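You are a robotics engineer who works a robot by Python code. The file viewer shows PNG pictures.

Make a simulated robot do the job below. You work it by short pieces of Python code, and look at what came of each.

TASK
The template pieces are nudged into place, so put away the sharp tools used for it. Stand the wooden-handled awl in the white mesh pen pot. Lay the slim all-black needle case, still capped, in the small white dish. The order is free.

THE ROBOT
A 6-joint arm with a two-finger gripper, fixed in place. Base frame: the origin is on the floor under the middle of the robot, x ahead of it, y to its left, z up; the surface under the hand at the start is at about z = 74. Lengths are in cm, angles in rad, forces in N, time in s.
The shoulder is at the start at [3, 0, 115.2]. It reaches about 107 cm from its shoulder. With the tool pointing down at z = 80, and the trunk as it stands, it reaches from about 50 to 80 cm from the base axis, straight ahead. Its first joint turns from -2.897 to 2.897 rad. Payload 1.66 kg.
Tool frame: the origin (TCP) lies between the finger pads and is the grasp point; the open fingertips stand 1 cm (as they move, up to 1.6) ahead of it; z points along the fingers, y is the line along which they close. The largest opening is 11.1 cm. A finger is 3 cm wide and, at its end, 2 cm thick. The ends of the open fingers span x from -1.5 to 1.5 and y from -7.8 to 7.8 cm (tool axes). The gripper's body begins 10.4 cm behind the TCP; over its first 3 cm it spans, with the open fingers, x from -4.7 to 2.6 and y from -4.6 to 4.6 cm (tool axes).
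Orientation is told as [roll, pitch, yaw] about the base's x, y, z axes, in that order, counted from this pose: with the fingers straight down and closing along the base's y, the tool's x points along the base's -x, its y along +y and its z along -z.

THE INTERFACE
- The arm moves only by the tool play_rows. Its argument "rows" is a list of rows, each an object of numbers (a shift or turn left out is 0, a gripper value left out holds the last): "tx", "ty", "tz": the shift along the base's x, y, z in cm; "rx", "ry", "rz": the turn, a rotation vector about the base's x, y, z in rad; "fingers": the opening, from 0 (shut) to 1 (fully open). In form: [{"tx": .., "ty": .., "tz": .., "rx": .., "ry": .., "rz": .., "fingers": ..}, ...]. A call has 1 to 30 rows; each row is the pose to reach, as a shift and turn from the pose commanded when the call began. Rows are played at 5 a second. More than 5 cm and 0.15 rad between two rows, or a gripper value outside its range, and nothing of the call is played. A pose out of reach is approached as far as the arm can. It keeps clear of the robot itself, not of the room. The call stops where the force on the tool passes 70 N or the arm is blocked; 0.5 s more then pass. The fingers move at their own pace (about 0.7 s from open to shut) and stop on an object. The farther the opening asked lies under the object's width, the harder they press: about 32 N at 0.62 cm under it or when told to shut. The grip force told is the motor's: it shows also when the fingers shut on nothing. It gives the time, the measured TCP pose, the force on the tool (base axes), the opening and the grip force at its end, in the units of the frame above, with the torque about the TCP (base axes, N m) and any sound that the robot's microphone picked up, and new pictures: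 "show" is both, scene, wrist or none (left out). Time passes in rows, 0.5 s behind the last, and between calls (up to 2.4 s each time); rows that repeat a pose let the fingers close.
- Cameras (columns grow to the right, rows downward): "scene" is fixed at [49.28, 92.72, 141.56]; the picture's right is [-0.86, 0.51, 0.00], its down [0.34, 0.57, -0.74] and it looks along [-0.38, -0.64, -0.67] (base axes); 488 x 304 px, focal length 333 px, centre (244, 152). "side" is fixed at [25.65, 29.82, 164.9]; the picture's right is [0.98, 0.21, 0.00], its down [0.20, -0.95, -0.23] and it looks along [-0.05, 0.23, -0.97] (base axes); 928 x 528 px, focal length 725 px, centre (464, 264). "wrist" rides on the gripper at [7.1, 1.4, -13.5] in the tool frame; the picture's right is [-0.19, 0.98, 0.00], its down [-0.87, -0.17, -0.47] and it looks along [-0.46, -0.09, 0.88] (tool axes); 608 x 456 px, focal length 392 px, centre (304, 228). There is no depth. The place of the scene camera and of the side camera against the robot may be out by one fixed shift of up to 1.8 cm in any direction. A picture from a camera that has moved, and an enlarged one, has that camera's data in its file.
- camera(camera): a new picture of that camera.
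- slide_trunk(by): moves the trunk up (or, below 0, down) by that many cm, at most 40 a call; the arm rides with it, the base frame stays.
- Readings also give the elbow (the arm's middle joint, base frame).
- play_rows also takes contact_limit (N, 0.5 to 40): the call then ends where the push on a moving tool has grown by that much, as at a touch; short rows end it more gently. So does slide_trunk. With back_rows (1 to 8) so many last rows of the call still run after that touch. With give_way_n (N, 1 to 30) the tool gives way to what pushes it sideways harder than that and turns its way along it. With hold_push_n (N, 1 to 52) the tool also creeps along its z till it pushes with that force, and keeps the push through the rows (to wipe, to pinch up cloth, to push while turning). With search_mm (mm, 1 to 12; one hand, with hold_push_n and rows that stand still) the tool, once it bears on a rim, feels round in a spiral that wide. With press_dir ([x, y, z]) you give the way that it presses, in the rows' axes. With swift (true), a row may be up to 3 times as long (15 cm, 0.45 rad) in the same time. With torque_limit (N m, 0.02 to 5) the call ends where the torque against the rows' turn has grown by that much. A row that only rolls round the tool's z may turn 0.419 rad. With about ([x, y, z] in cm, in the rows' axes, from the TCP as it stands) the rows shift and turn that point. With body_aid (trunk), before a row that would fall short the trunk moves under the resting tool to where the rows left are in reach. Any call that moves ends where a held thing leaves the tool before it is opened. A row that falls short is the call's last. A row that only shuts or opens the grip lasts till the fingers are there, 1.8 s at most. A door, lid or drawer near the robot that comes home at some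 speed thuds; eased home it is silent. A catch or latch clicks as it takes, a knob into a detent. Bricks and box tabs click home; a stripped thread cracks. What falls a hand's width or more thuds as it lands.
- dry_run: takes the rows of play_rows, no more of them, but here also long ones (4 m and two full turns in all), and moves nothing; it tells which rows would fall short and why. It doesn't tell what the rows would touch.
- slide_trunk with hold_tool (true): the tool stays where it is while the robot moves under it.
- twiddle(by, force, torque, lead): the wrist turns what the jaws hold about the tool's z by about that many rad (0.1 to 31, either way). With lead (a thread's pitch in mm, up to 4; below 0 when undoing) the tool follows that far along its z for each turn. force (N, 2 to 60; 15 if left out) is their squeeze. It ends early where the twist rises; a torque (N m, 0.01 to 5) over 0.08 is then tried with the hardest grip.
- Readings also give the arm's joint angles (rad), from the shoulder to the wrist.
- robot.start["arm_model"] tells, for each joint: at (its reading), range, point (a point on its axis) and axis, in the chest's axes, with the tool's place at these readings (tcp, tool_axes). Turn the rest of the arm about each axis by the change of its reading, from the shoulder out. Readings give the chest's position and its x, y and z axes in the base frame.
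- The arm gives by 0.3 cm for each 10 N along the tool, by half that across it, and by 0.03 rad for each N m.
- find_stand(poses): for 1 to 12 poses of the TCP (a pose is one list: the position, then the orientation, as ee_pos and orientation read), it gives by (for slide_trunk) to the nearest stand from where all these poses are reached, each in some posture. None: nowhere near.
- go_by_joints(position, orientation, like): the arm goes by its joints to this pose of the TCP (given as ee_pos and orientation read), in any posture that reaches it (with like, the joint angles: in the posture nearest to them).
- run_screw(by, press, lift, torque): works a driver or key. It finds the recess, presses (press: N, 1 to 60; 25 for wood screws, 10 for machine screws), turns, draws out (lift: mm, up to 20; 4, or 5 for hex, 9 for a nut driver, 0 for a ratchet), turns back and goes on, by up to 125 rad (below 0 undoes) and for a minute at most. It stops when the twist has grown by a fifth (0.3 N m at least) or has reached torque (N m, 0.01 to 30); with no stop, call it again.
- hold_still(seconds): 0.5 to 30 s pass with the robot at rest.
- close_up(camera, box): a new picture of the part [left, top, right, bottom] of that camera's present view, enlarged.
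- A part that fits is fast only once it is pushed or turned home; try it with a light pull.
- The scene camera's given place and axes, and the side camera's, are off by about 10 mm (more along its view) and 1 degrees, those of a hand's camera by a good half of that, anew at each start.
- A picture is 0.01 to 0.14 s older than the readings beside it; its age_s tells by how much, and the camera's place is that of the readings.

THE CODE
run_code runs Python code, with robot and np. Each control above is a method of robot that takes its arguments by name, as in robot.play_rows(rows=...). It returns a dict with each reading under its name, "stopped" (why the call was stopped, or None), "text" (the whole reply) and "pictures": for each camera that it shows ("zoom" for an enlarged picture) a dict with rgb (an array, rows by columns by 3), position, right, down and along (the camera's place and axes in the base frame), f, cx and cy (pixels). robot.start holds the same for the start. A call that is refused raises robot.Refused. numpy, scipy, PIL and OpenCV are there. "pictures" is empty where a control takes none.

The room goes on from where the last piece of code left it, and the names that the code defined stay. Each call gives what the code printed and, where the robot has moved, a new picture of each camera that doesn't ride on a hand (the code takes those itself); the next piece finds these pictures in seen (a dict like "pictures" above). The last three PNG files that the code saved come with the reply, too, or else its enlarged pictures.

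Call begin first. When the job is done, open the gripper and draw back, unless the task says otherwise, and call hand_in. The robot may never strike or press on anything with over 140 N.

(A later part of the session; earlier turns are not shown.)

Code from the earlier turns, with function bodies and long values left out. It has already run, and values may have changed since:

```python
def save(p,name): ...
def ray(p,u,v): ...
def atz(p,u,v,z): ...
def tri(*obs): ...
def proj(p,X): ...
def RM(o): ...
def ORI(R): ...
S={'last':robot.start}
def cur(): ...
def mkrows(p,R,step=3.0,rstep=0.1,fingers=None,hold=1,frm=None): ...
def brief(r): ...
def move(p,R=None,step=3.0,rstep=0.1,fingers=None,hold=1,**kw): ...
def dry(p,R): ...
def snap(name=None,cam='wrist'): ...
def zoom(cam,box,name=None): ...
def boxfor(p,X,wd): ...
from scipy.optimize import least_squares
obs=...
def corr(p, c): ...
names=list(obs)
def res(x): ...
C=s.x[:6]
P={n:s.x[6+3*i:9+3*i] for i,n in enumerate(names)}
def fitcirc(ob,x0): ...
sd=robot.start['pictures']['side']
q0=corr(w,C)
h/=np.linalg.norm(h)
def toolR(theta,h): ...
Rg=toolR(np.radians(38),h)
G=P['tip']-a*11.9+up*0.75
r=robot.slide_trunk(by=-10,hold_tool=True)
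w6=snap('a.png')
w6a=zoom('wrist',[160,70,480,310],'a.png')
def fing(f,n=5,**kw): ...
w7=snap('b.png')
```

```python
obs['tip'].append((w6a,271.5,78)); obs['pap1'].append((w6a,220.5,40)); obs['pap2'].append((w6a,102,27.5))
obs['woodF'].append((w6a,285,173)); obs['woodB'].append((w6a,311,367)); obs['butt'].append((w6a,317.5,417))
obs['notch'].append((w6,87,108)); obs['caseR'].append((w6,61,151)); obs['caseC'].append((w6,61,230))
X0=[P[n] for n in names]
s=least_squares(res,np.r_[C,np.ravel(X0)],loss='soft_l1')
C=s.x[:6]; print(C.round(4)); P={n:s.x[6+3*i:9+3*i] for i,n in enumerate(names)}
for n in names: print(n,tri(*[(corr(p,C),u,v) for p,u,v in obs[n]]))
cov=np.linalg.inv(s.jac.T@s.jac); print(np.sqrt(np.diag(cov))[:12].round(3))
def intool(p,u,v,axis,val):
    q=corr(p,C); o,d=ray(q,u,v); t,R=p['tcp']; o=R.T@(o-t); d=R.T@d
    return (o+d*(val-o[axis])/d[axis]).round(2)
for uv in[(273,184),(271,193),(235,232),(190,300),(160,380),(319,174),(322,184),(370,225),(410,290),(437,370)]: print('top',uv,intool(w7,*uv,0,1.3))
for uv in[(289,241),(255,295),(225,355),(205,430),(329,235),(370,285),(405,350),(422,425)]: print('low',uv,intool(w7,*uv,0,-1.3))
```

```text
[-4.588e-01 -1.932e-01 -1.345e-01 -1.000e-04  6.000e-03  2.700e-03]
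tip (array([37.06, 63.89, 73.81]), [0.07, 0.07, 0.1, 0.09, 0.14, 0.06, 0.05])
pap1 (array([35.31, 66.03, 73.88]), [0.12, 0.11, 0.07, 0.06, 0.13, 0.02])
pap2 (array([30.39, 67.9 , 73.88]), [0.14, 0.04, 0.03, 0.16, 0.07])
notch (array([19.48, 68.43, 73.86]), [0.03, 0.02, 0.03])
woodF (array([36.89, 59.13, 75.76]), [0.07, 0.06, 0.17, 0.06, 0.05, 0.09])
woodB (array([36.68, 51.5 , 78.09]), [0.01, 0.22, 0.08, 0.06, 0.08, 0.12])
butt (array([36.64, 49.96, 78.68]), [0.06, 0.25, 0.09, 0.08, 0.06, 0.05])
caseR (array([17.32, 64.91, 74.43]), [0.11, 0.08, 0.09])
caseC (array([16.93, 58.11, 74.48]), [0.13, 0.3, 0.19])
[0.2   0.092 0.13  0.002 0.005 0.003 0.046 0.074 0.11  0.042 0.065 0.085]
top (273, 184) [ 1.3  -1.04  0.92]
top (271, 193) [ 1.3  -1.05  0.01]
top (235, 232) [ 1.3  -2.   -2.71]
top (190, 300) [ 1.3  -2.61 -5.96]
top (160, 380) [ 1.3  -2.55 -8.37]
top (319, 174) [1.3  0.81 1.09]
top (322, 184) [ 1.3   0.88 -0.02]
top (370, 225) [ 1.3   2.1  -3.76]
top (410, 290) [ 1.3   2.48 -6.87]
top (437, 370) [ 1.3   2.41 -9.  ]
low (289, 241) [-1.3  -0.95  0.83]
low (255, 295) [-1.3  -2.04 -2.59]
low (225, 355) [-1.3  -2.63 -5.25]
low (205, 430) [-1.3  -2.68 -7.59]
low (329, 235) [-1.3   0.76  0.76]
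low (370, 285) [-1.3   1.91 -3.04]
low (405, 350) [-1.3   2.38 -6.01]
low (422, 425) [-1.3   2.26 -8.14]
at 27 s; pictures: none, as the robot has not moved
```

```python
a=(P['tip']-P['butt']); a/=np.linalg.norm(a)
h=np.array([a[0],a[1],0]); h/=np.linalg.norm(h)
Rg=toolR(np.radians(38),h)
up=np.array([0,0,1.])-a*a[2]; up/=np.linalg.norm(up)
G=P['tip']-a*11.9+up*0.62
print(G)
fing(0.31,n=3)
dry(G,Rg)
move(G+[0,0,2.5],Rg,step=1,hold=3,contact_limit=4)
w8=snap('a.png')
print([proj(corr(w8,C),P[n]).round() for n in('tip','woodF','woodB','butt')])
s8=zoom('scene',[140,170,260,300],'b.png')
```

```text
[36.73384055 52.91688078 78.30058264]
{'time': 28.4, 'stopped': None, 'ee_pos': [36.78, 52.61, 87.38], 'orientation': [0.005, 0.662, -1.594], 'ft_force': [0.5, -0.3, -0.1], 'moment': [-0.02, -0.01, -0.02], 'finger_gap': 3.5, 'gripper_force': 1.9, 'joint angles': [-0.841, 0.6, 0.0, 2.566, 0.466, 1.08, 2.32]}
  > mean force: [0.14, -0.1, 0.04]
  > joints allow a turn about the tool's z of: [0.698, -5.236]
every row is in reach
{'time': 31.8, 'stopped': None, 'ee_pos': [36.69, 52.95, 80.8], 'orientation': [-0.004, 0.663, -1.601], 'ft_force': [0.1, -0.7, 0.6], 'moment': [0.0, -0.05, 0.01], 'finger_gap': 3.5, 'gripper_force': 1.5, 'joint angles': [-0.846, 0.77, 0.0, 2.716, 0.466, 1.08, 2.327]}
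  > mean force: [-0.05, 0.04, -0.41]
  > joints allow a turn about the tool's z of: [0.698, -5.236]
[array([295.,  69.]), array([302., 127.]), array([321., 261.]), array([326., 295.])]
at 32 s; pictures: scene, side, a.png, b.png
```

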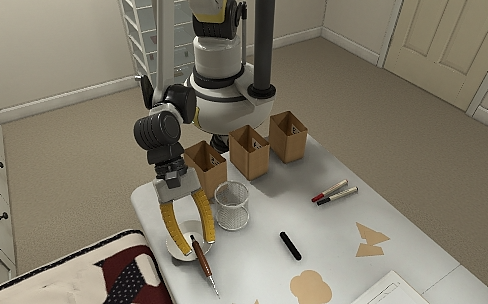

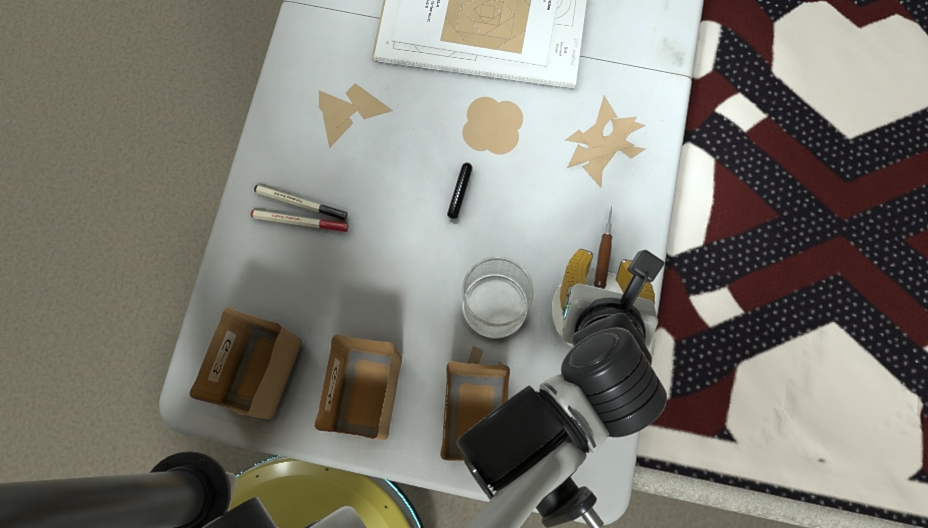

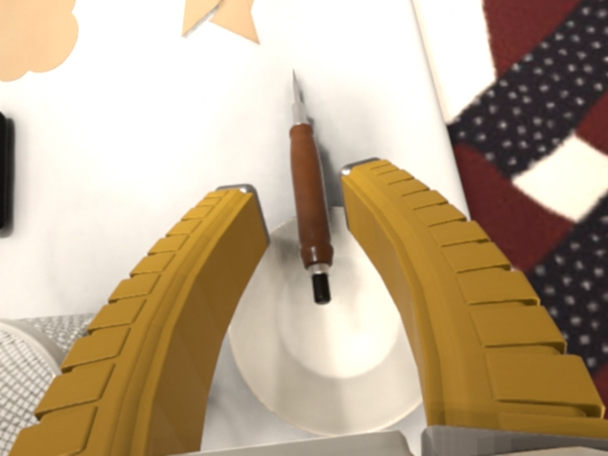

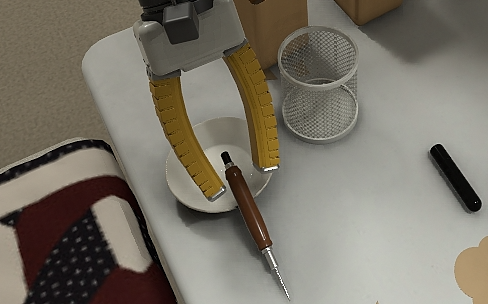

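```python
move(G+[-0.05,0,0],Rg,step=0.5,hold=3,contact_limit=2.5)
w9=snap('a.png')
s9=zoom('scene',[150,200,240,300],'b.png')
s9b=zoom('side',[530,195,680,360],'c.png')
```

```text
{'time': 33.6, 'stopped': None, 'ee_pos': [36.86, 52.94, 78.32], 'orientation': [-0.004, 0.663, -1.601], 'ft_force': [-0.1, -0.5, -0.5], 'moment': [0.01, 0.0, -0.02], 'finger_gap': 3.5, 'gripper_force': 1.2, 'joint angles': [-0.845, 0.838, 0.0, 2.77, 0.468, 1.082, 2.325]}
  > mean force: [-0.13, 0.12, 0.0]
  > joints allow a turn about the tool's z of: [0.524, -5.236]
at 34 s; pictures: scene, side, a.png, b.png, c.png
```

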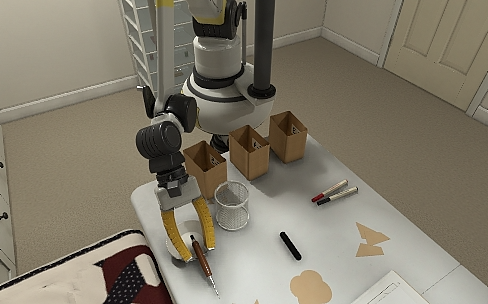

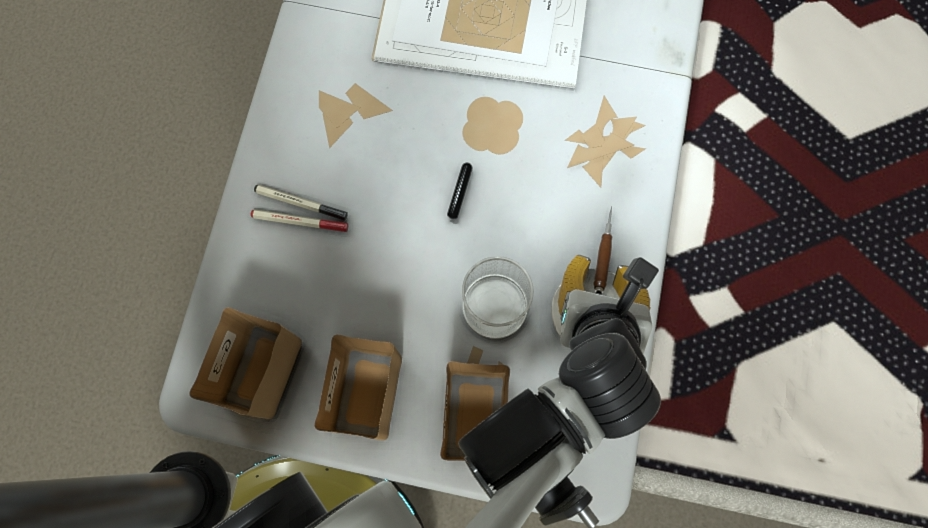

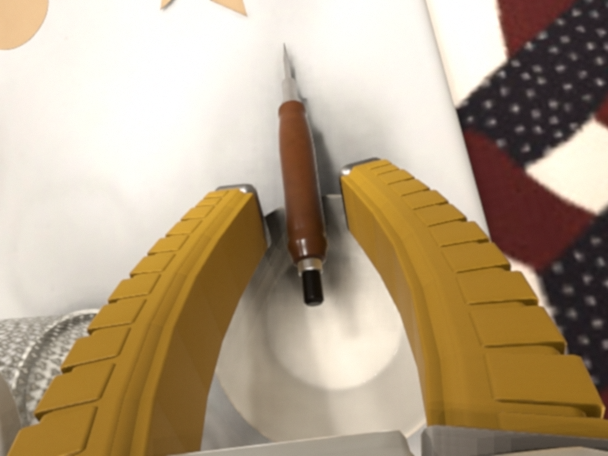

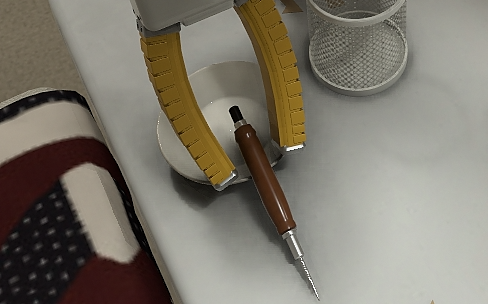

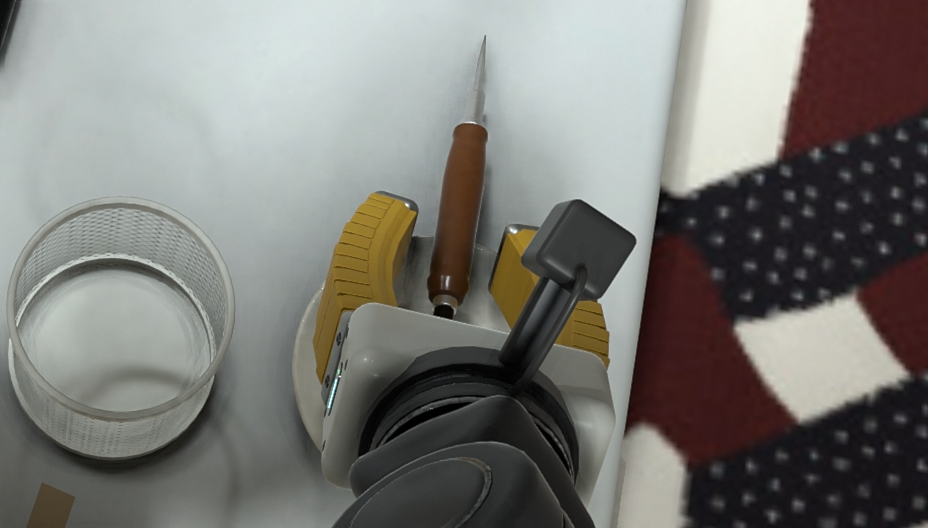

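```python
rows=[{'fingers':f} for f in(0.26,0.22,0.19,0.16,0.13,0.10,0.08,0.08,0.08,0.08)]
r=robot.play_rows(rows=rows); S['last']=r; brief(r)
w10=snap('a.png')
s10=zoom('scene',[150,200,240,300],'b.png')
```

```text
{'time': 36.8, 'stopped': None, 'ee_pos': [36.84, 52.95, 78.34], 'orientation': [-0.004, 0.665, -1.609], 'ft_force': [-0.2, -0.3, 0.1], 'moment': [-0.01, -0.01, 0.01], 'finger_gap': 1.35, 'gripper_force': 16.1, 'joint angles': [-0.846, 0.836, 0.0, 2.772, 0.463, 1.077, 2.335]}
  > mean force: [-0.03, 0.05, -0.06]
  > joints allow a turn about the tool's z of: [0.524, -5.236]
at 37 s; pictures: scene, side, a.png, b.png
```

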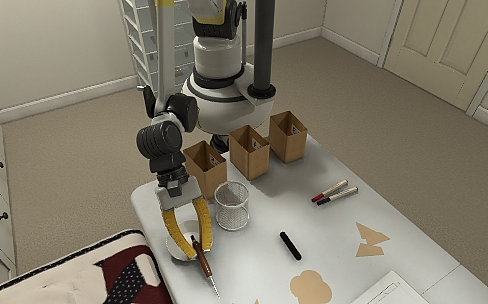

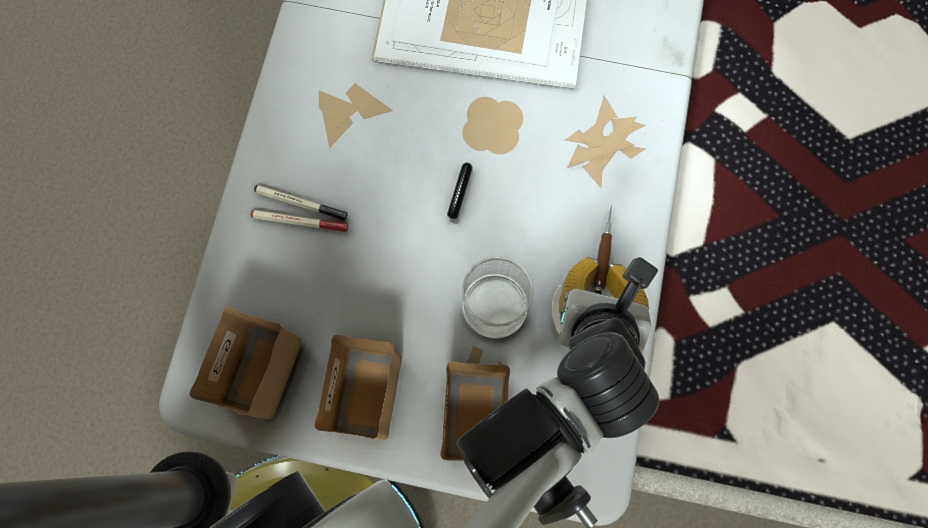

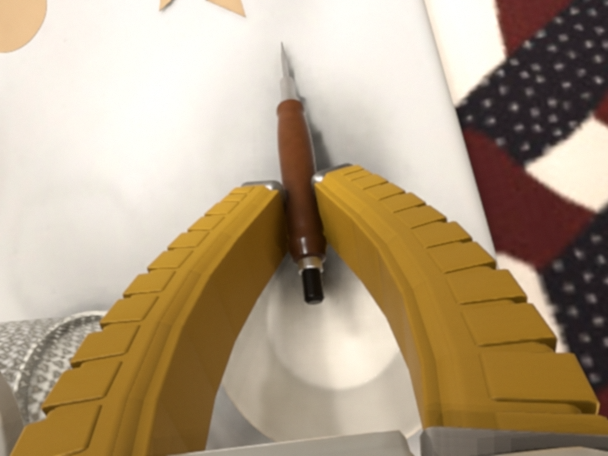

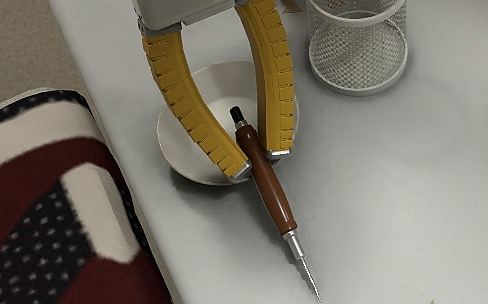

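```python
fing(0.055,n=4)
t0,Rc=cur()
tipT=Rc.T@(P['tip']-t0); buttT=Rc.T@(P['butt']-t0); print(tipT,buttT)
move(t0+[0,0,3],Rc,step=0.6,hold=2)
w11=snap('a.png')
s11=zoom('scene',[150,190,240,300],'b.png')
```

```text
{'time': 38.4, 'stopped': None, 'ee_pos': [36.83, 52.95, 78.33], 'orientation': [-0.004, 0.666, -1.61], 'ft_force': [-0.7, -0.3, 0.2], 'moment': [0.06, -0.01, 0.03], 'finger_gap': 1.12, 'gripper_force': 19.0, 'joint angles': [-0.846, 0.836, 0.0, 2.773, 0.464, 1.077, 2.335]}
  > mean force: [-0.17, 0.18, 0.05]
  > joints allow a turn about the tool's z of: [0.524, -5.236]
[ 5.78732191 -0.15017943 10.39064061] [-2.11720068 -0.07739894 -2.11357431]
{'time': 39.9, 'stopped': None, 'ee_pos': [36.77, 53.02, 81.24], 'orientation': [-0.005, 0.664, -1.609], 'ft_force': [0.4, 0.0, 0.0], 'moment': [-0.02, 0.02, -0.01], 'finger_gap': 1.12, 'gripper_force': 19.7, 'joint angles': [-0.846, 0.759, 0.0, 2.709, 0.463, 1.077, 2.335]}
  > mean force: [0.09, -0.58, -0.39]
  > joints allow a turn about the tool's z of: [0.524, -5.236]
at 40 s; pictures: scene, side, a.png, b.png
```

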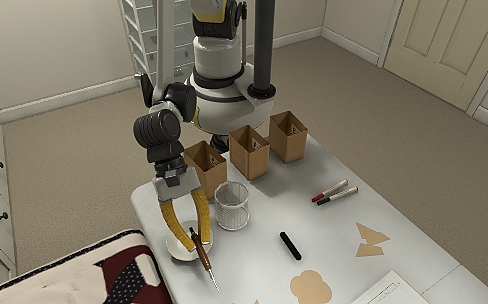

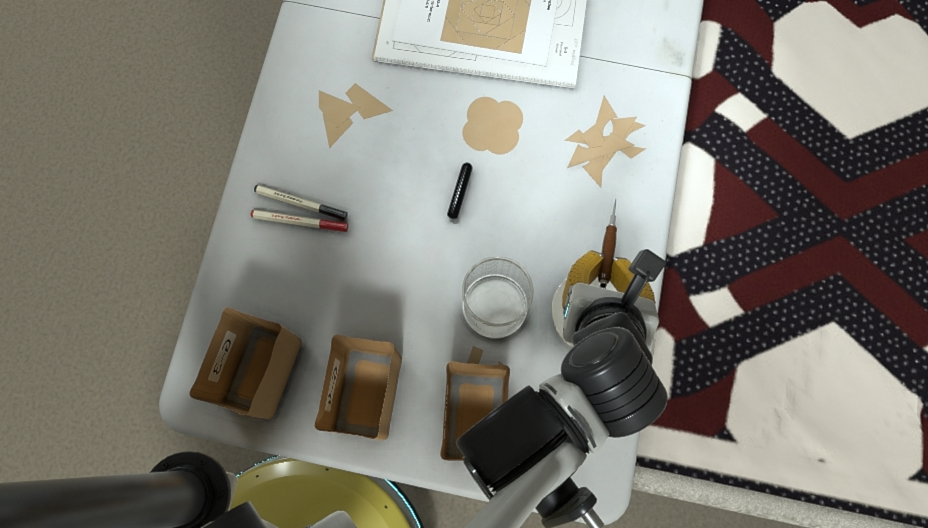

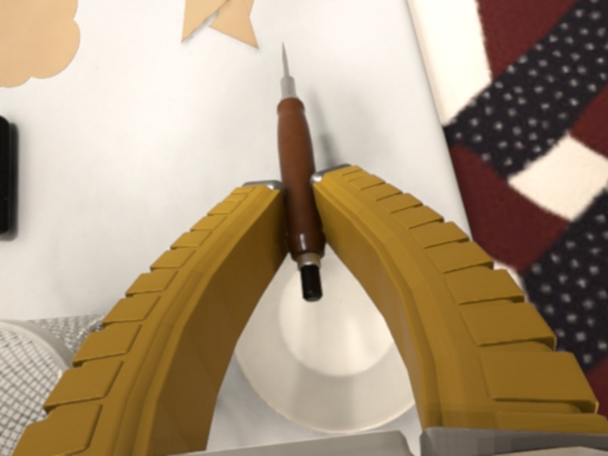

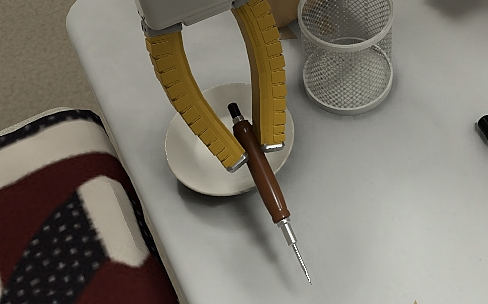

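```python
move([36.7,53,97],Rc,step=2)
Rp=toolR(np.radians(-20),np.array([0,1.,0]))
pot=np.array([24.85,47.52,74.2])
tipT=np.array([5.85,-0.15,10.5])
Tp=pot-Rp@tipT; print(Tp)
dry(Tp+[0,0,13],Rp)
move([33,50,100],Rp,step=2,rstep=0.06)
move(Tp+[0,0,12.5],Rp,step=1.5,hold=3)
dry(Tp,Rp)
w12=snap('a.png')
s12=zoom('scene',[170,130,290,240],'b.png')
```

```text
{'time': 42.0, 'stopped': None, 'ee_pos': [36.64, 53.16, 97.25], 'orientation': [0.001, 0.666, -1.606], 'ft_force': [0.1, 0.2, -0.1], 'moment': [-0.01, 0.02, -0.01], 'finger_gap': 1.12, 'gripper_force': 19.7, 'joint angles': [-0.85, 0.393, 0.0, 2.297, 0.461, 1.073, 2.335]}
  > joints allow a turn about the tool's z of: [0.524, -5.236]
[25.         45.61400967 86.06759036]
every row is in reach
{'time': 45.9, 'stopped': None, 'ee_pos': [33.07, 49.85, 99.86], 'orientation': [-0.001, -0.354, -1.572], 'ft_force': [-0.4, 0.5, 0.0], 'moment': [0.0, 0.0, -0.03], 'finger_gap': 1.12, 'gripper_force': 19.4, 'joint angles': [-1.096, 0.667, 0.0, 1.904, -0.166, 1.885, 2.641]}
  > joints allow a turn about the tool's z of: [0.349, -5.585]
{'time': 48.0, 'stopped': None, 'ee_pos': [25.08, 45.64, 98.54], 'orientation': [-0.007, -0.348, -1.568], 'ft_force': [0.1, 0.6, 0.4], 'moment': [0.03, 0.0, 0.0], 'finger_gap': 1.12, 'gripper_force': 19.8, 'joint angles': [-1.182, 0.499, 0.0, 2.054, -0.131, 1.894, 2.73]}
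  > mean force: [0.07, -0.49, -0.29]
  > joints allow a turn about the tool's z of: [0.175, -5.585]
every row is in reach
at 48 s; pictures: scene, side, a.png, b.png
```

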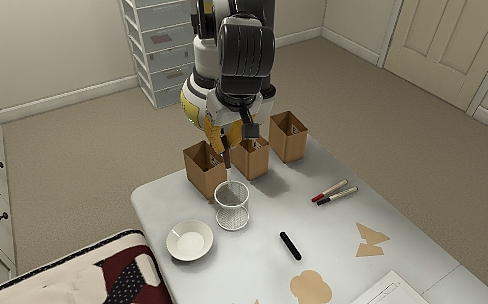

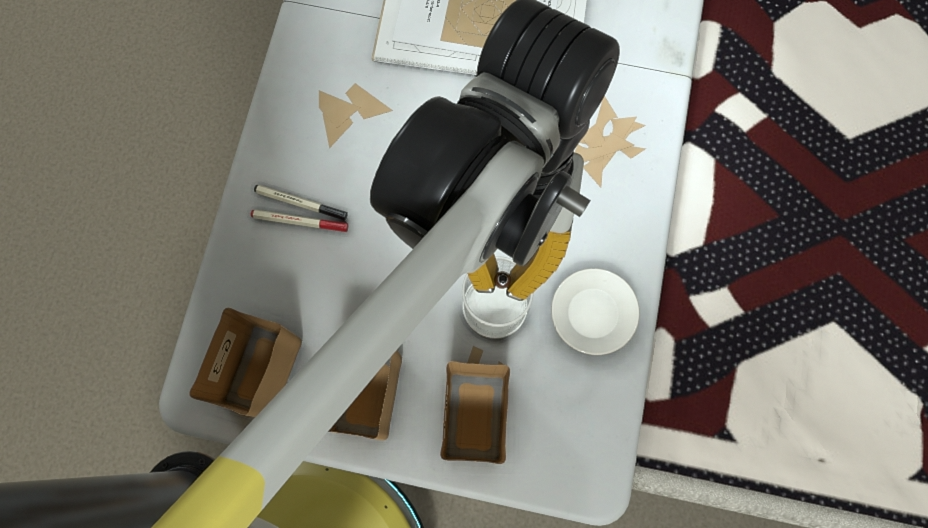

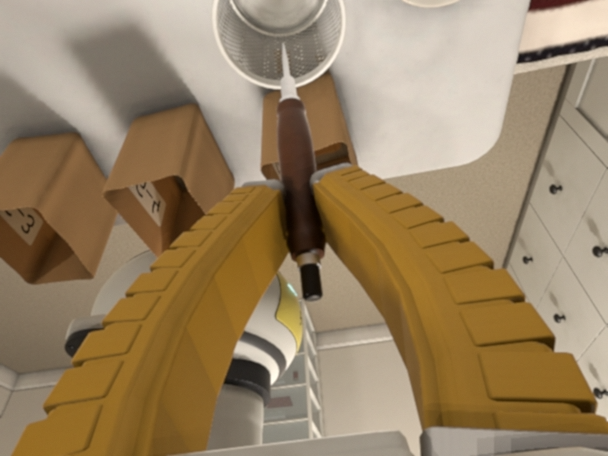

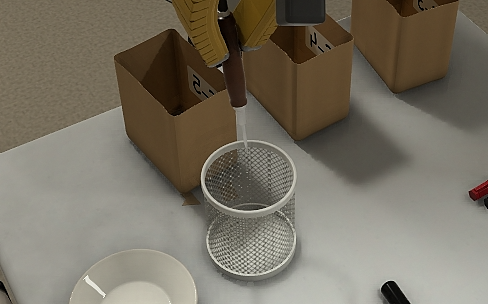

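```python
move(Tp+[-0.05,0,1.5],Rp,step=1,hold=3,contact_limit=3)
w13=snap('a.png')
s13=zoom('scene',[185,150,285,240],'b.png')
s13b=zoom('side',[440,235,570,350],'c.png')
```

```text
{'time': 53.2, 'stopped': None, 'ee_pos': [24.88, 45.68, 87.59], 'orientation': [0.001, -0.345, -1.572], 'ft_force': [0.1, -0.1, 0.3], 'moment': [0.0, -0.02, 0.01], 'finger_gap': 1.12, 'gripper_force': 19.3, 'joint angles': [-1.187, 0.665, 0.0, 2.321, -0.134, 1.89, 2.735]}
  > mean force: [0.15, 0.17, -0.72]
  > joints allow a turn about the tool's z of: [0.175, -5.585]
at 53 s; pictures: scene, side, a.png, b.png, c.png
```

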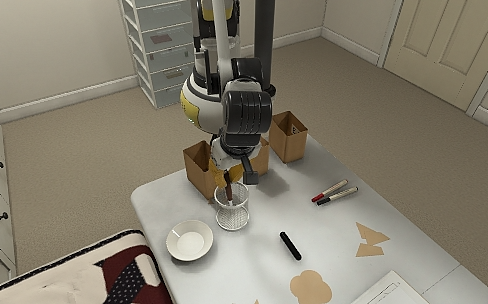

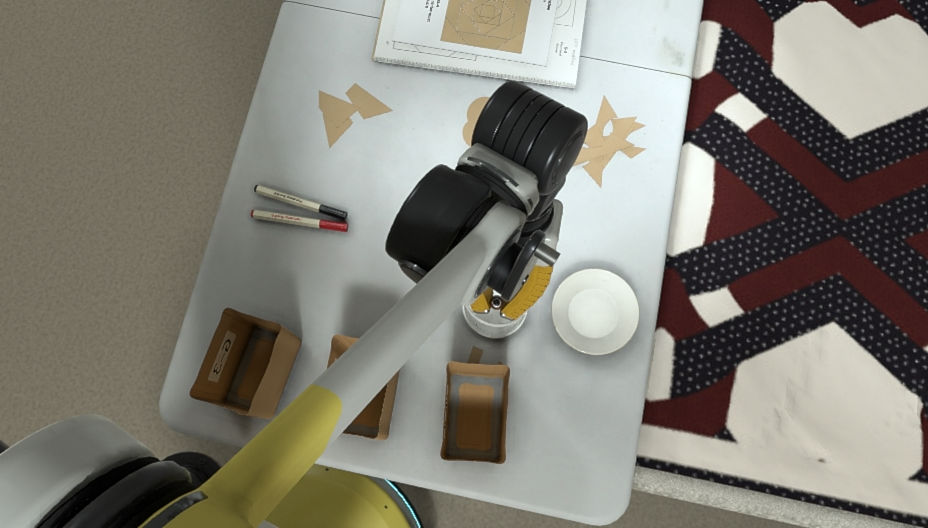

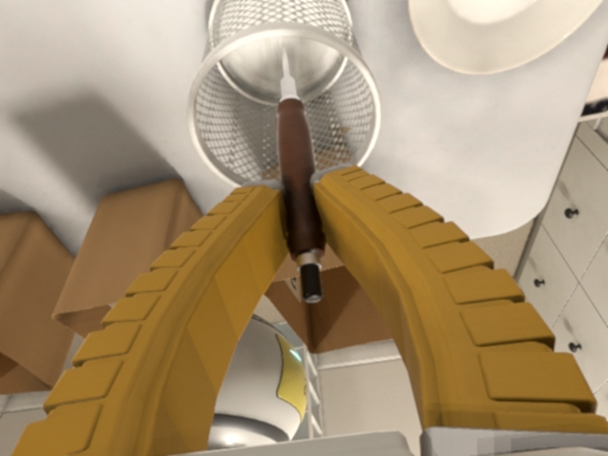

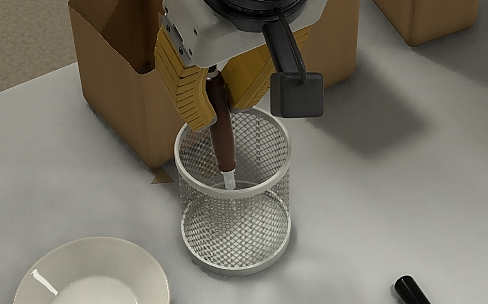

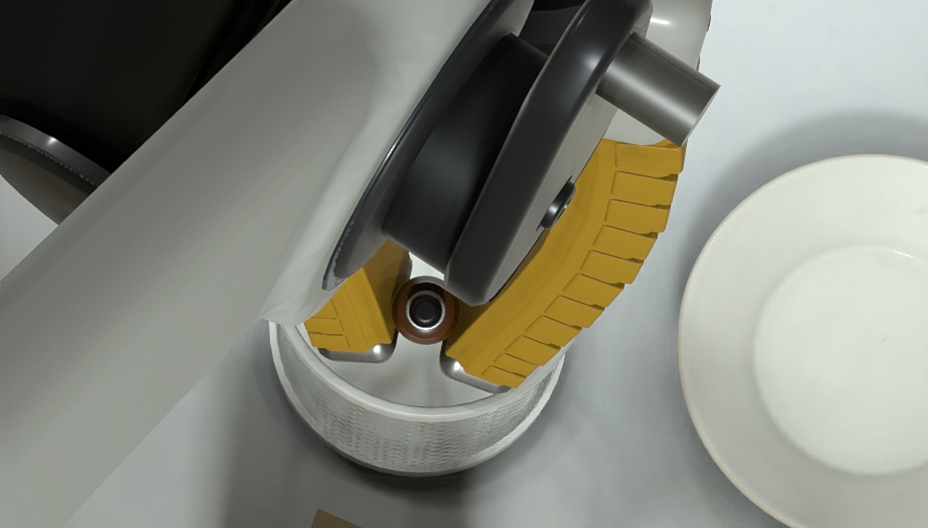

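```python
t0,Rc=cur()
rows=[{'tz':-0.1*i} for i in range(1,20)]
r=robot.play_rows(rows=rows,contact_limit=1.8); S['last']=r; brief(r)
r=robot.hold_still(seconds=1); S['last']=r; brief(r)
w14=snap('a.png')
s14=zoom('scene',[185,150,285,240],'b.png')
```

```text
{'time': 57.4, 'stopped': "stopped in row 18: the force on the tool changed by as much as was asked; the commanded pose now lies on the row's line, as far along as the tool got", 'ee_pos': [24.82, 45.59, 85.99], 'orientation': [0.001, -0.345, -1.572], 'ft_force': [0.1, 0.1, -0.2], 'moment': [-0.03, -0.02, -0.01], 'finger_gap': 1.17, 'gripper_force': 19.7, 'joint angles': [-1.189, 0.693, 0.0, 2.36, -0.133, 1.89, 2.737]}
  > joints allow a turn about the tool's z of: [0.175, -5.76]
  > stopped in row 18: the force on the tool changed by as much as was asked; the commanded pose now lies on the row's line, as far along as the tool got
{'time': 58.4, 'stopped': None, 'ee_pos': [24.81, 45.6, 86.0], 'orientation': [0.007, -0.348, -1.572], 'ft_force': [-0.2, -0.2, 0.5], 'moment': [-0.01, 0.01, -0.02], 'finger_gap': 1.17, 'gripper_force': 19.6, 'joint angles': [-1.192, 0.693, 0.0, 2.36, -0.14, 1.89, 2.74]}
  > mean force: [-0.28, 0.07, 0.21]
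at 58 s; pictures: scene, side, a.png, b.png
```

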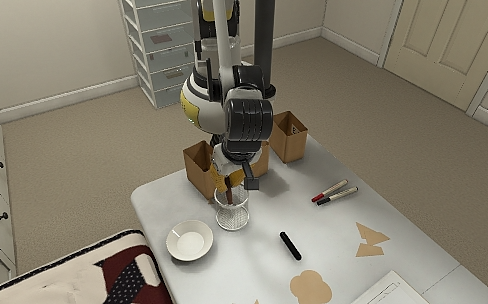

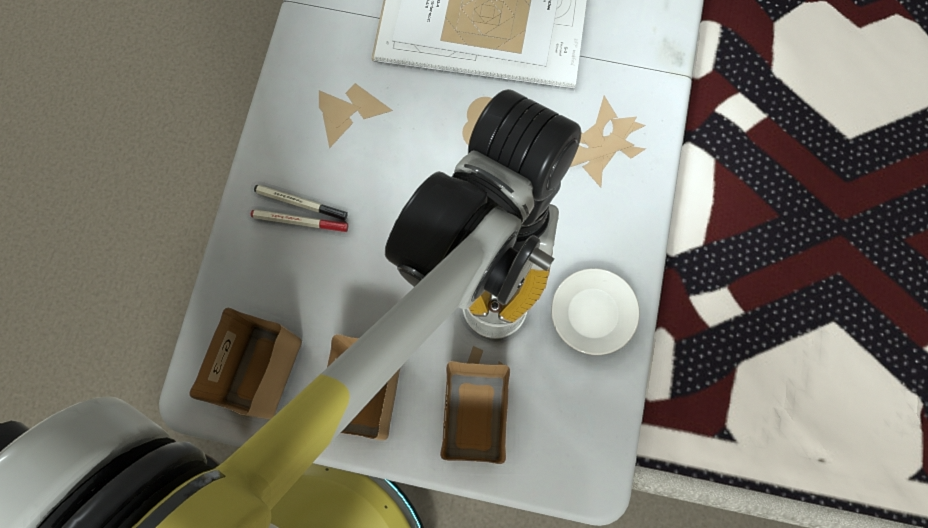

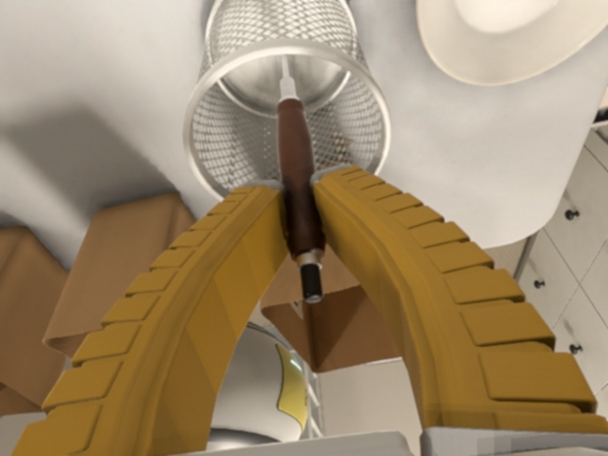

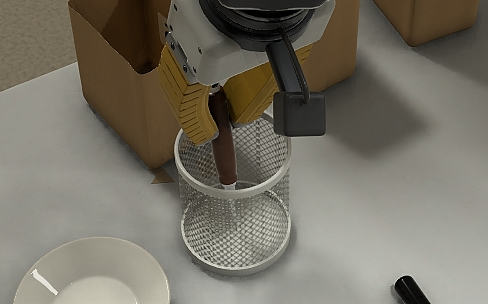

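```python
rows=[{'fingers':f} for f in(0.10,0.13,0.15,0.17,0.19,0.19,0.21,0.23,0.26,0.29,0.29,0.29,0.29)]
r=robot.play_rows(rows=rows); S['last']=r; brief(r)
w15=snap('a.png')
s15=zoom('scene',[185,150,285,240],'b.png')
s15b=zoom('side',[440,235,570,350],'c.png')
```

```text
{'time': 61.4, 'stopped': None, 'ee_pos': [24.81, 45.6, 86.0], 'orientation': [0.007, -0.348, -1.572], 'ft_force': [0.1, -0.3, 0.3], 'moment': [0.0, -0.02, -0.03], 'finger_gap': 3.32, 'gripper_force': 1.9, 'joint angles': [-1.192, 0.693, 0.0, 2.36, -0.14, 1.89, 2.74]}
  > mean force: [0.0, 0.13, 0.08]
  > joints allow a turn about the tool's z of: [0.175, -5.76]
at 61 s; pictures: scene, side, a.png, b.png, c.png
```

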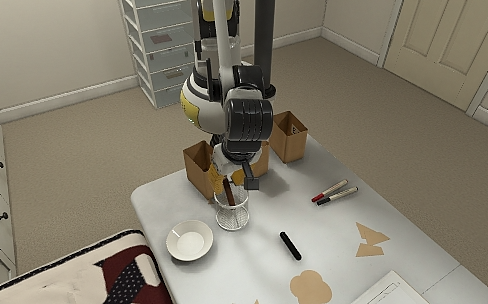

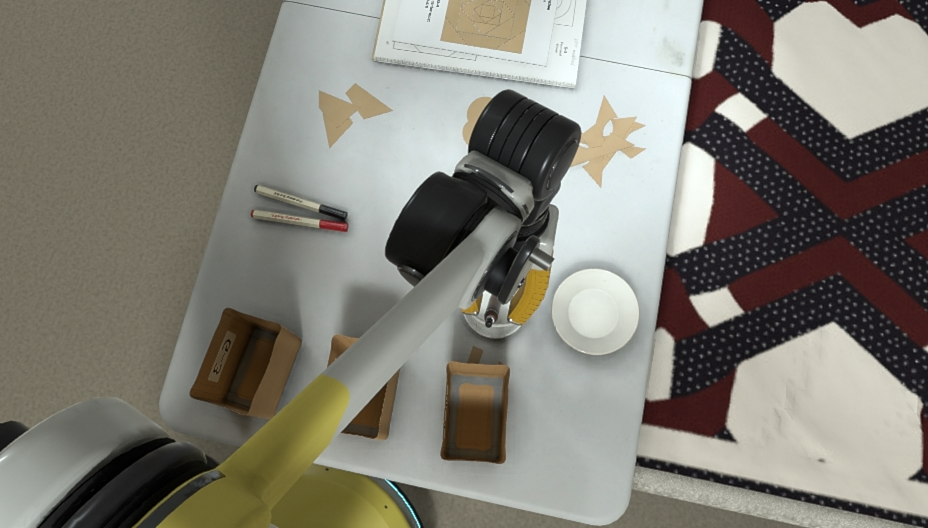

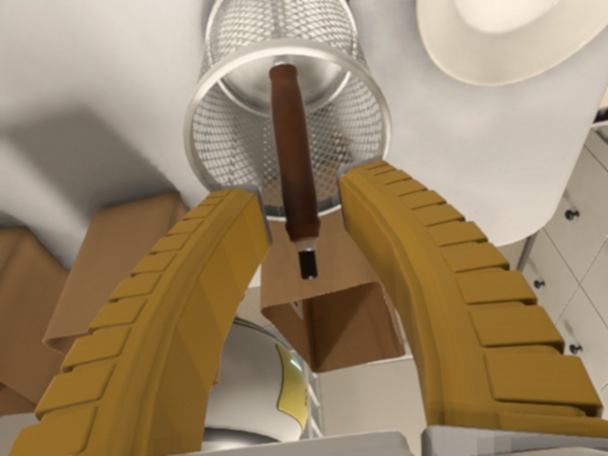

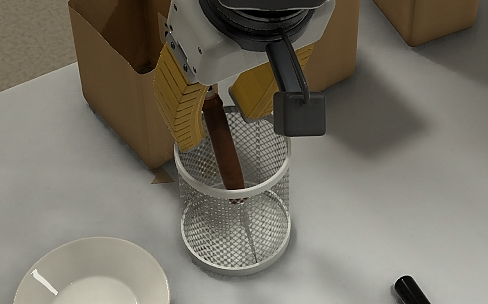

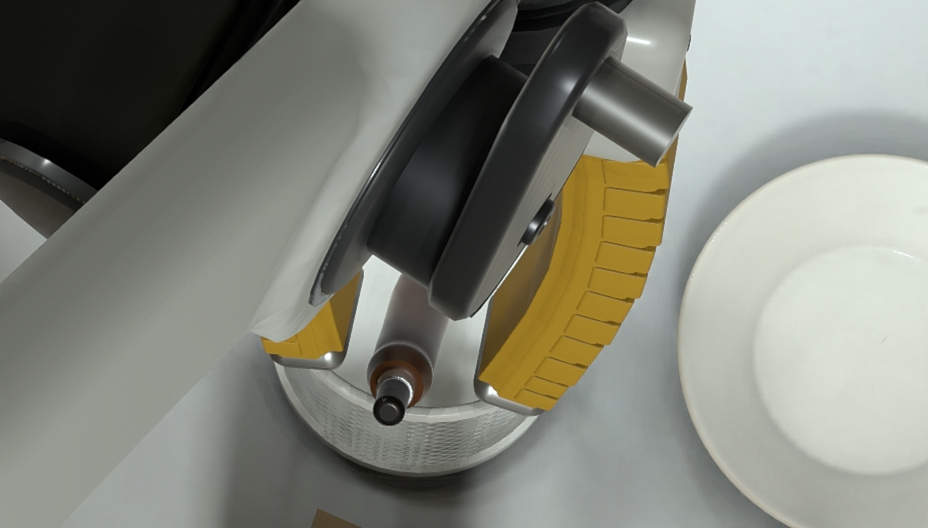

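```python
t0,Rc=cur()
move(t0+[0,3,8],Rc,step=1)
move([22,56,97],RM([0,0,-np.pi/2+0.3]),step=2)
Rk=RM([0,0,np.pi/2-0.06])
move([20,59,95],RM([0,0,0]),step=2,rstep=0.12)
dry([17.2,61.6,84],Rk)
move([17.2,61.6,92],Rk,step=2,rstep=0.12)
move([17.2,61.6,82],Rk,step=1.5,hold=3)
dry([17.2,61.6,75],Rk)
w16=snap('a.png')
w16a=zoom('wrist',boxfor(w16,[17.2,61.6,74.6],280),'b.png')
```

```text
{'time': 63.5, 'stopped': None, 'ee_pos': [24.76, 48.48, 94.09], 'orientation': [0.007, -0.348, -1.572], 'ft_force': [0.2, -0.2, 0.3], 'moment': [0.03, -0.05, -0.03], 'finger_gap': 3.32, 'gripper_force': 1.7, 'joint angles': [-1.208, 0.614, 0.0, 2.124, -0.134, 1.894, 2.758]}
  > joints allow a turn about the tool's z of: [0.175, -5.76]
{'time': 64.8, 'stopped': None, 'ee_pos': [21.98, 56.14, 97.13], 'orientation': [0.002, 0.001, -1.272], 'ft_force': [0.1, -0.2, 1.2], 'moment': [0.0, 0.0, 0.01], 'finger_gap': 3.32, 'gripper_force': 2.0, 'joint angles': [-1.244, 0.517, 0.0, 2.042, -0.002, 1.569, 2.519]}
  > joints allow a turn about the tool's z of: [0.349, -5.411]
{'time': 67.4, 'stopped': None, 'ee_pos': [19.99, 59.06, 94.8], 'orientation': [-0.005, -0.001, 0.002], 'ft_force': [0.1, 0.3, -0.2], 'moment': [-0.02, 0.01, -0.01], 'finger_gap': 3.32, 'gripper_force': 1.9, 'joint angles': [-1.29, 0.597, 0.0, 2.065, -0.003, 1.573, 1.288]}
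  > joints allow a turn about the tool's z of: [1.571, -4.189]
every row is in reach
{'time': 70.4, 'stopped': None, 'ee_pos': [17.25, 61.42, 91.91], 'orientation': [0.001, -0.001, 1.511], 'ft_force': [0.5, 0.3, -0.6], 'moment': [-0.01, 0.0, 0.01], 'finger_gap': 3.32, 'gripper_force': 2.2, 'joint angles': [-1.342, 0.674, 0.0, 2.103, 0.002, 1.571, -0.171]}
  > joints allow a turn about the tool's z of: [3.142, -2.793]
{'time': 72.4, 'stopped': None, 'ee_pos': [17.23, 61.73, 82.14], 'orientation': [0.001, -0.003, 1.509], 'ft_force': [0.5, 0.1, -0.6], 'moment': [0.01, 0.0, 0.01], 'finger_gap': 3.32, 'gripper_force': 2.0, 'joint angles': [-1.344, 0.833, 0.0, 2.311, 0.002, 1.571, -0.166]}
  > mean force: [-0.11, 0.11, -0.42]
  > joints allow a turn about the tool's z of: [3.142, -2.793]
every row is in reach
at 72 s; pictures: scene, side, a.png, b.png
```

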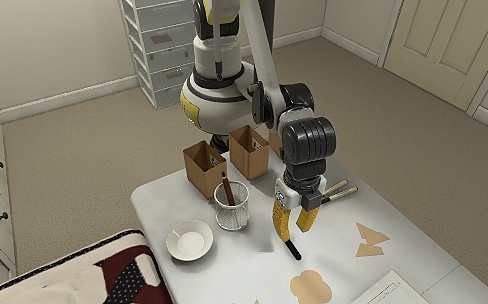

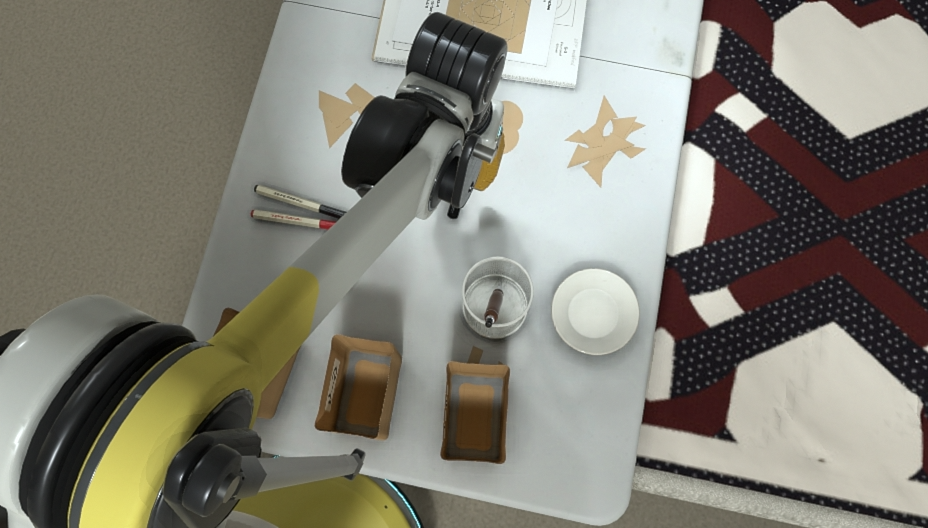

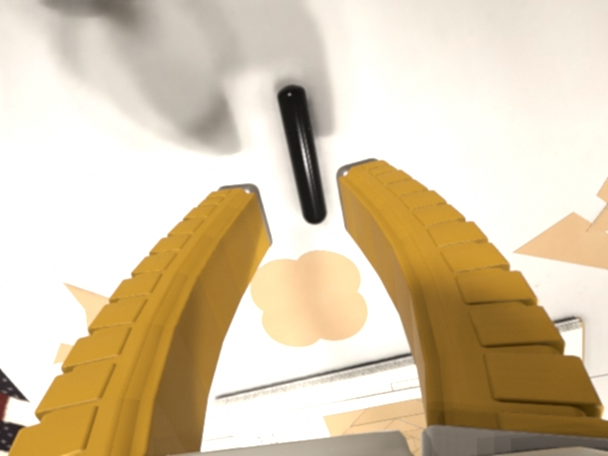

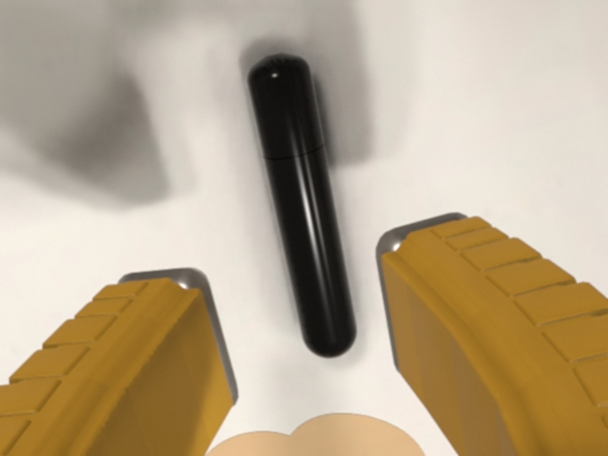

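```python
q=corr(w16a,C)
pts={k:atz(q,*uv,74.6) for k,uv in dict(e1=(277,54),e2=(332,358),l1=(250,90),r1=(312,80),l2=(301,330),r2=(355,322),sl=(264,160),sr=(326,148)).items()}
for k,v in pts.items(): print(k,v.round(2))
c1=(pts['l1']+pts['r1'])/2; c2=(pts['l2']+pts['r2'])/2; d=c2-c1; d/=np.linalg.norm(d)
mid=(pts['e1']+pts['e2'])/2; mid=c1+d*((mid-c1)@d); print(mid,np.arctan2(d[1],d[0]))
Rk=RM([0,0,np.arctan2(d[1],d[0])])
K=mid+d*0.15
move([K[0],K[1],77],Rk,step=1,hold=3,fingers=0.25,contact_limit=4)
w17=snap('a.png')
s17=zoom('scene',[245,200,335,280],'b.png')
```

```text
e1 [16.98 57.61 74.6 ]
e2 [17.64 65.78 74.6 ]
l1 [17.82 58.24 74.6 ]
r1 [16.32 58.39 74.6 ]
l2 [18.26 64.72 74.6 ]
r2 [16.77 64.86 74.6 ]
sl [17.96 59.95 74.6 ]
sr [16.39 60.05 74.6 ]
[17.30385409 61.69346618 74.6       ] 1.5028045142824618
{'time': 75.2, 'stopped': None, 'ee_pos': [17.31, 61.82, 77.05], 'orientation': [0.001, -0.003, 1.509], 'ft_force': [0.4, 0.5, 0.4], 'moment': [0.01, -0.01, 0.01], 'finger_gap': 2.79, 'gripper_force': 2.4, 'joint angles': [-1.342, 0.932, 0.0, 2.4, 0.002, 1.571, -0.166]}
  > mean force: [0.26, 0.09, -0.06]
  > joints allow a turn about the tool's z of: [3.142, -2.793]
at 75 s; pictures: scene, side, a.png, b.png
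```

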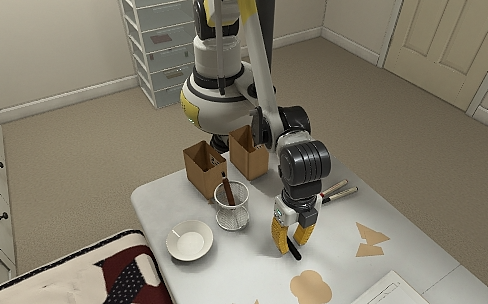

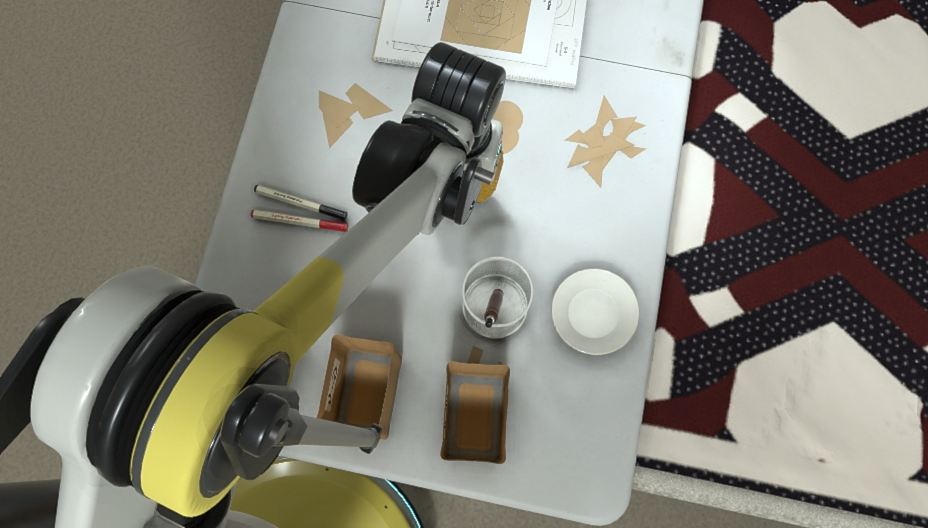

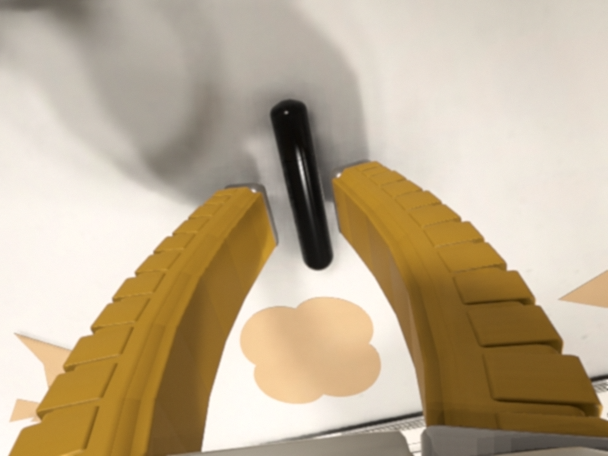

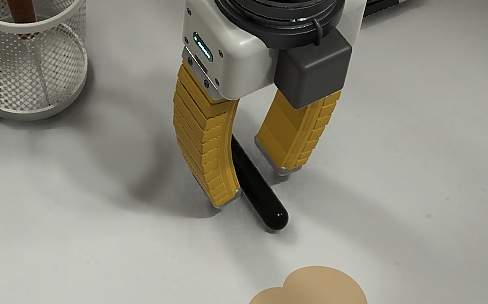

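```python
rows=[{'tz':-0.12*i} for i in range(1,19)]
r=robot.play_rows(rows=rows,contact_limit=2); S['last']=r; brief(r)
w18=snap('a.png')
s18=zoom('scene',[255,210,325,275],'b.png')
```

```text
{'time': 78.5, 'stopped': "stopped in row 14: the force on the tool changed by as much as was asked; the commanded pose now lies on the row's line, as far along as the tool got", 'ee_pos': [17.34, 61.81, 75.6], 'orientation': [0.001, -0.003, 1.509], 'ft_force': [-0.4, -0.2, 1.2], 'moment': [0.03, -0.01, 0.01], 'finger_gap': 2.79, 'gripper_force': 2.4, 'joint angles': [-1.342, 0.963, 0.0, 2.426, 0.002, 1.569, -0.168]}
  > joints allow a turn about the tool's z of: [3.142, -2.793]
  > stopped in row 14: the force on the tool changed by as much as was asked; the commanded pose now lies on the row's line, as far along as the tool got
at 79 s; pictures: scene, side, a.png, b.png
```

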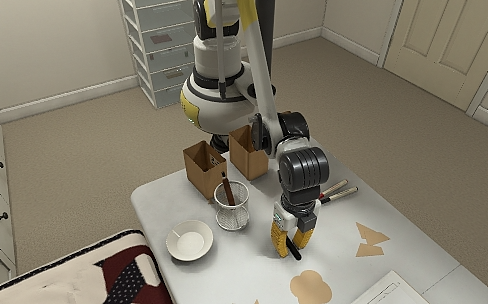

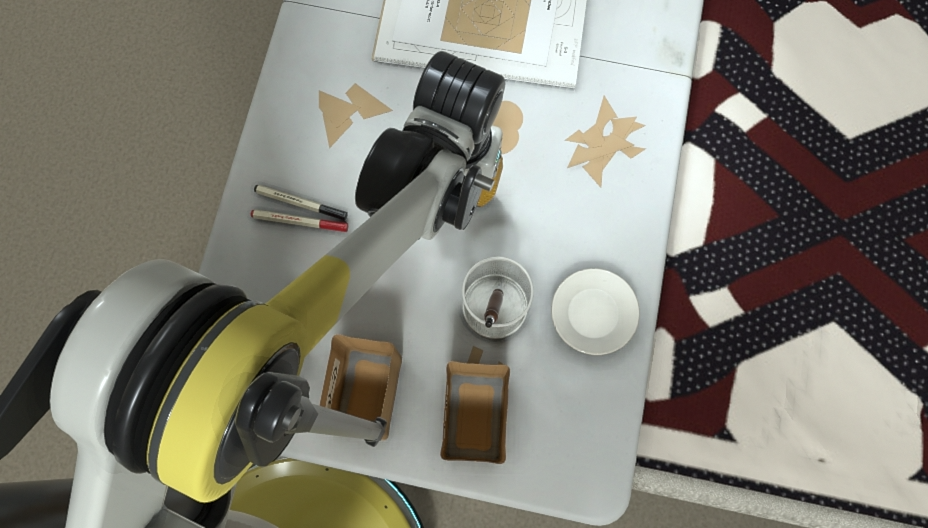

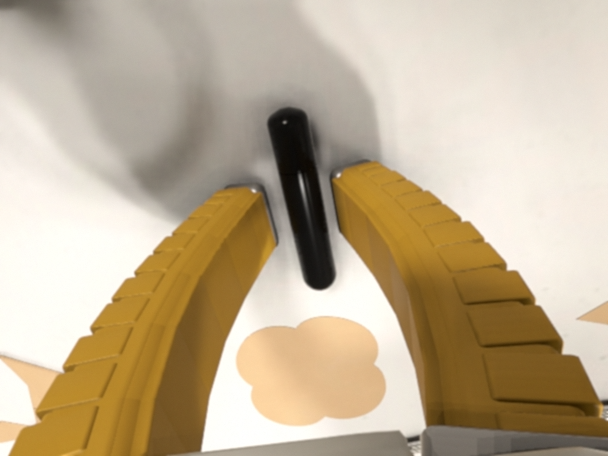

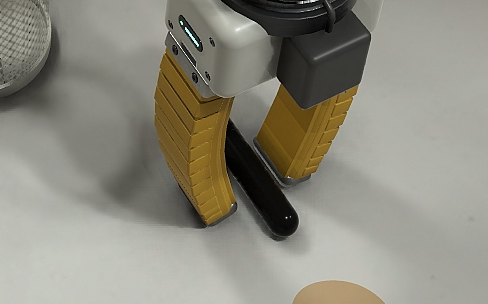

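```python
rows=[{'tz':0.06,'fingers':f} for f in(0.25,0.21,0.18,0.15,0.12,0.10,0.08,0.07,0.07,0.07,0.07)]
r=robot.play_rows(rows=rows); S['last']=r; brief(r)
w19=snap('a.png')
s19=zoom('scene',[255,210,325,275],'b.png')
```

```text
{'time': 81.2, 'stopped': None, 'ee_pos': [17.3, 61.9, 75.65], 'orientation': [0.005, 0.007, 1.5], 'ft_force': [0.4, 1.3, 2.3], 'moment': [-0.02, -0.01, 0.03], 'finger_gap': 1.18, 'gripper_force': 19.0, 'joint angles': [-1.34, 0.963, 0.0, 2.419, 0.003, 1.578, -0.161]}
  > mean force: [0.28, 0.21, 1.75]
  > joints allow a turn about the tool's z of: [3.142, -2.793]
at 81 s; pictures: scene, side, a.png, b.png
```

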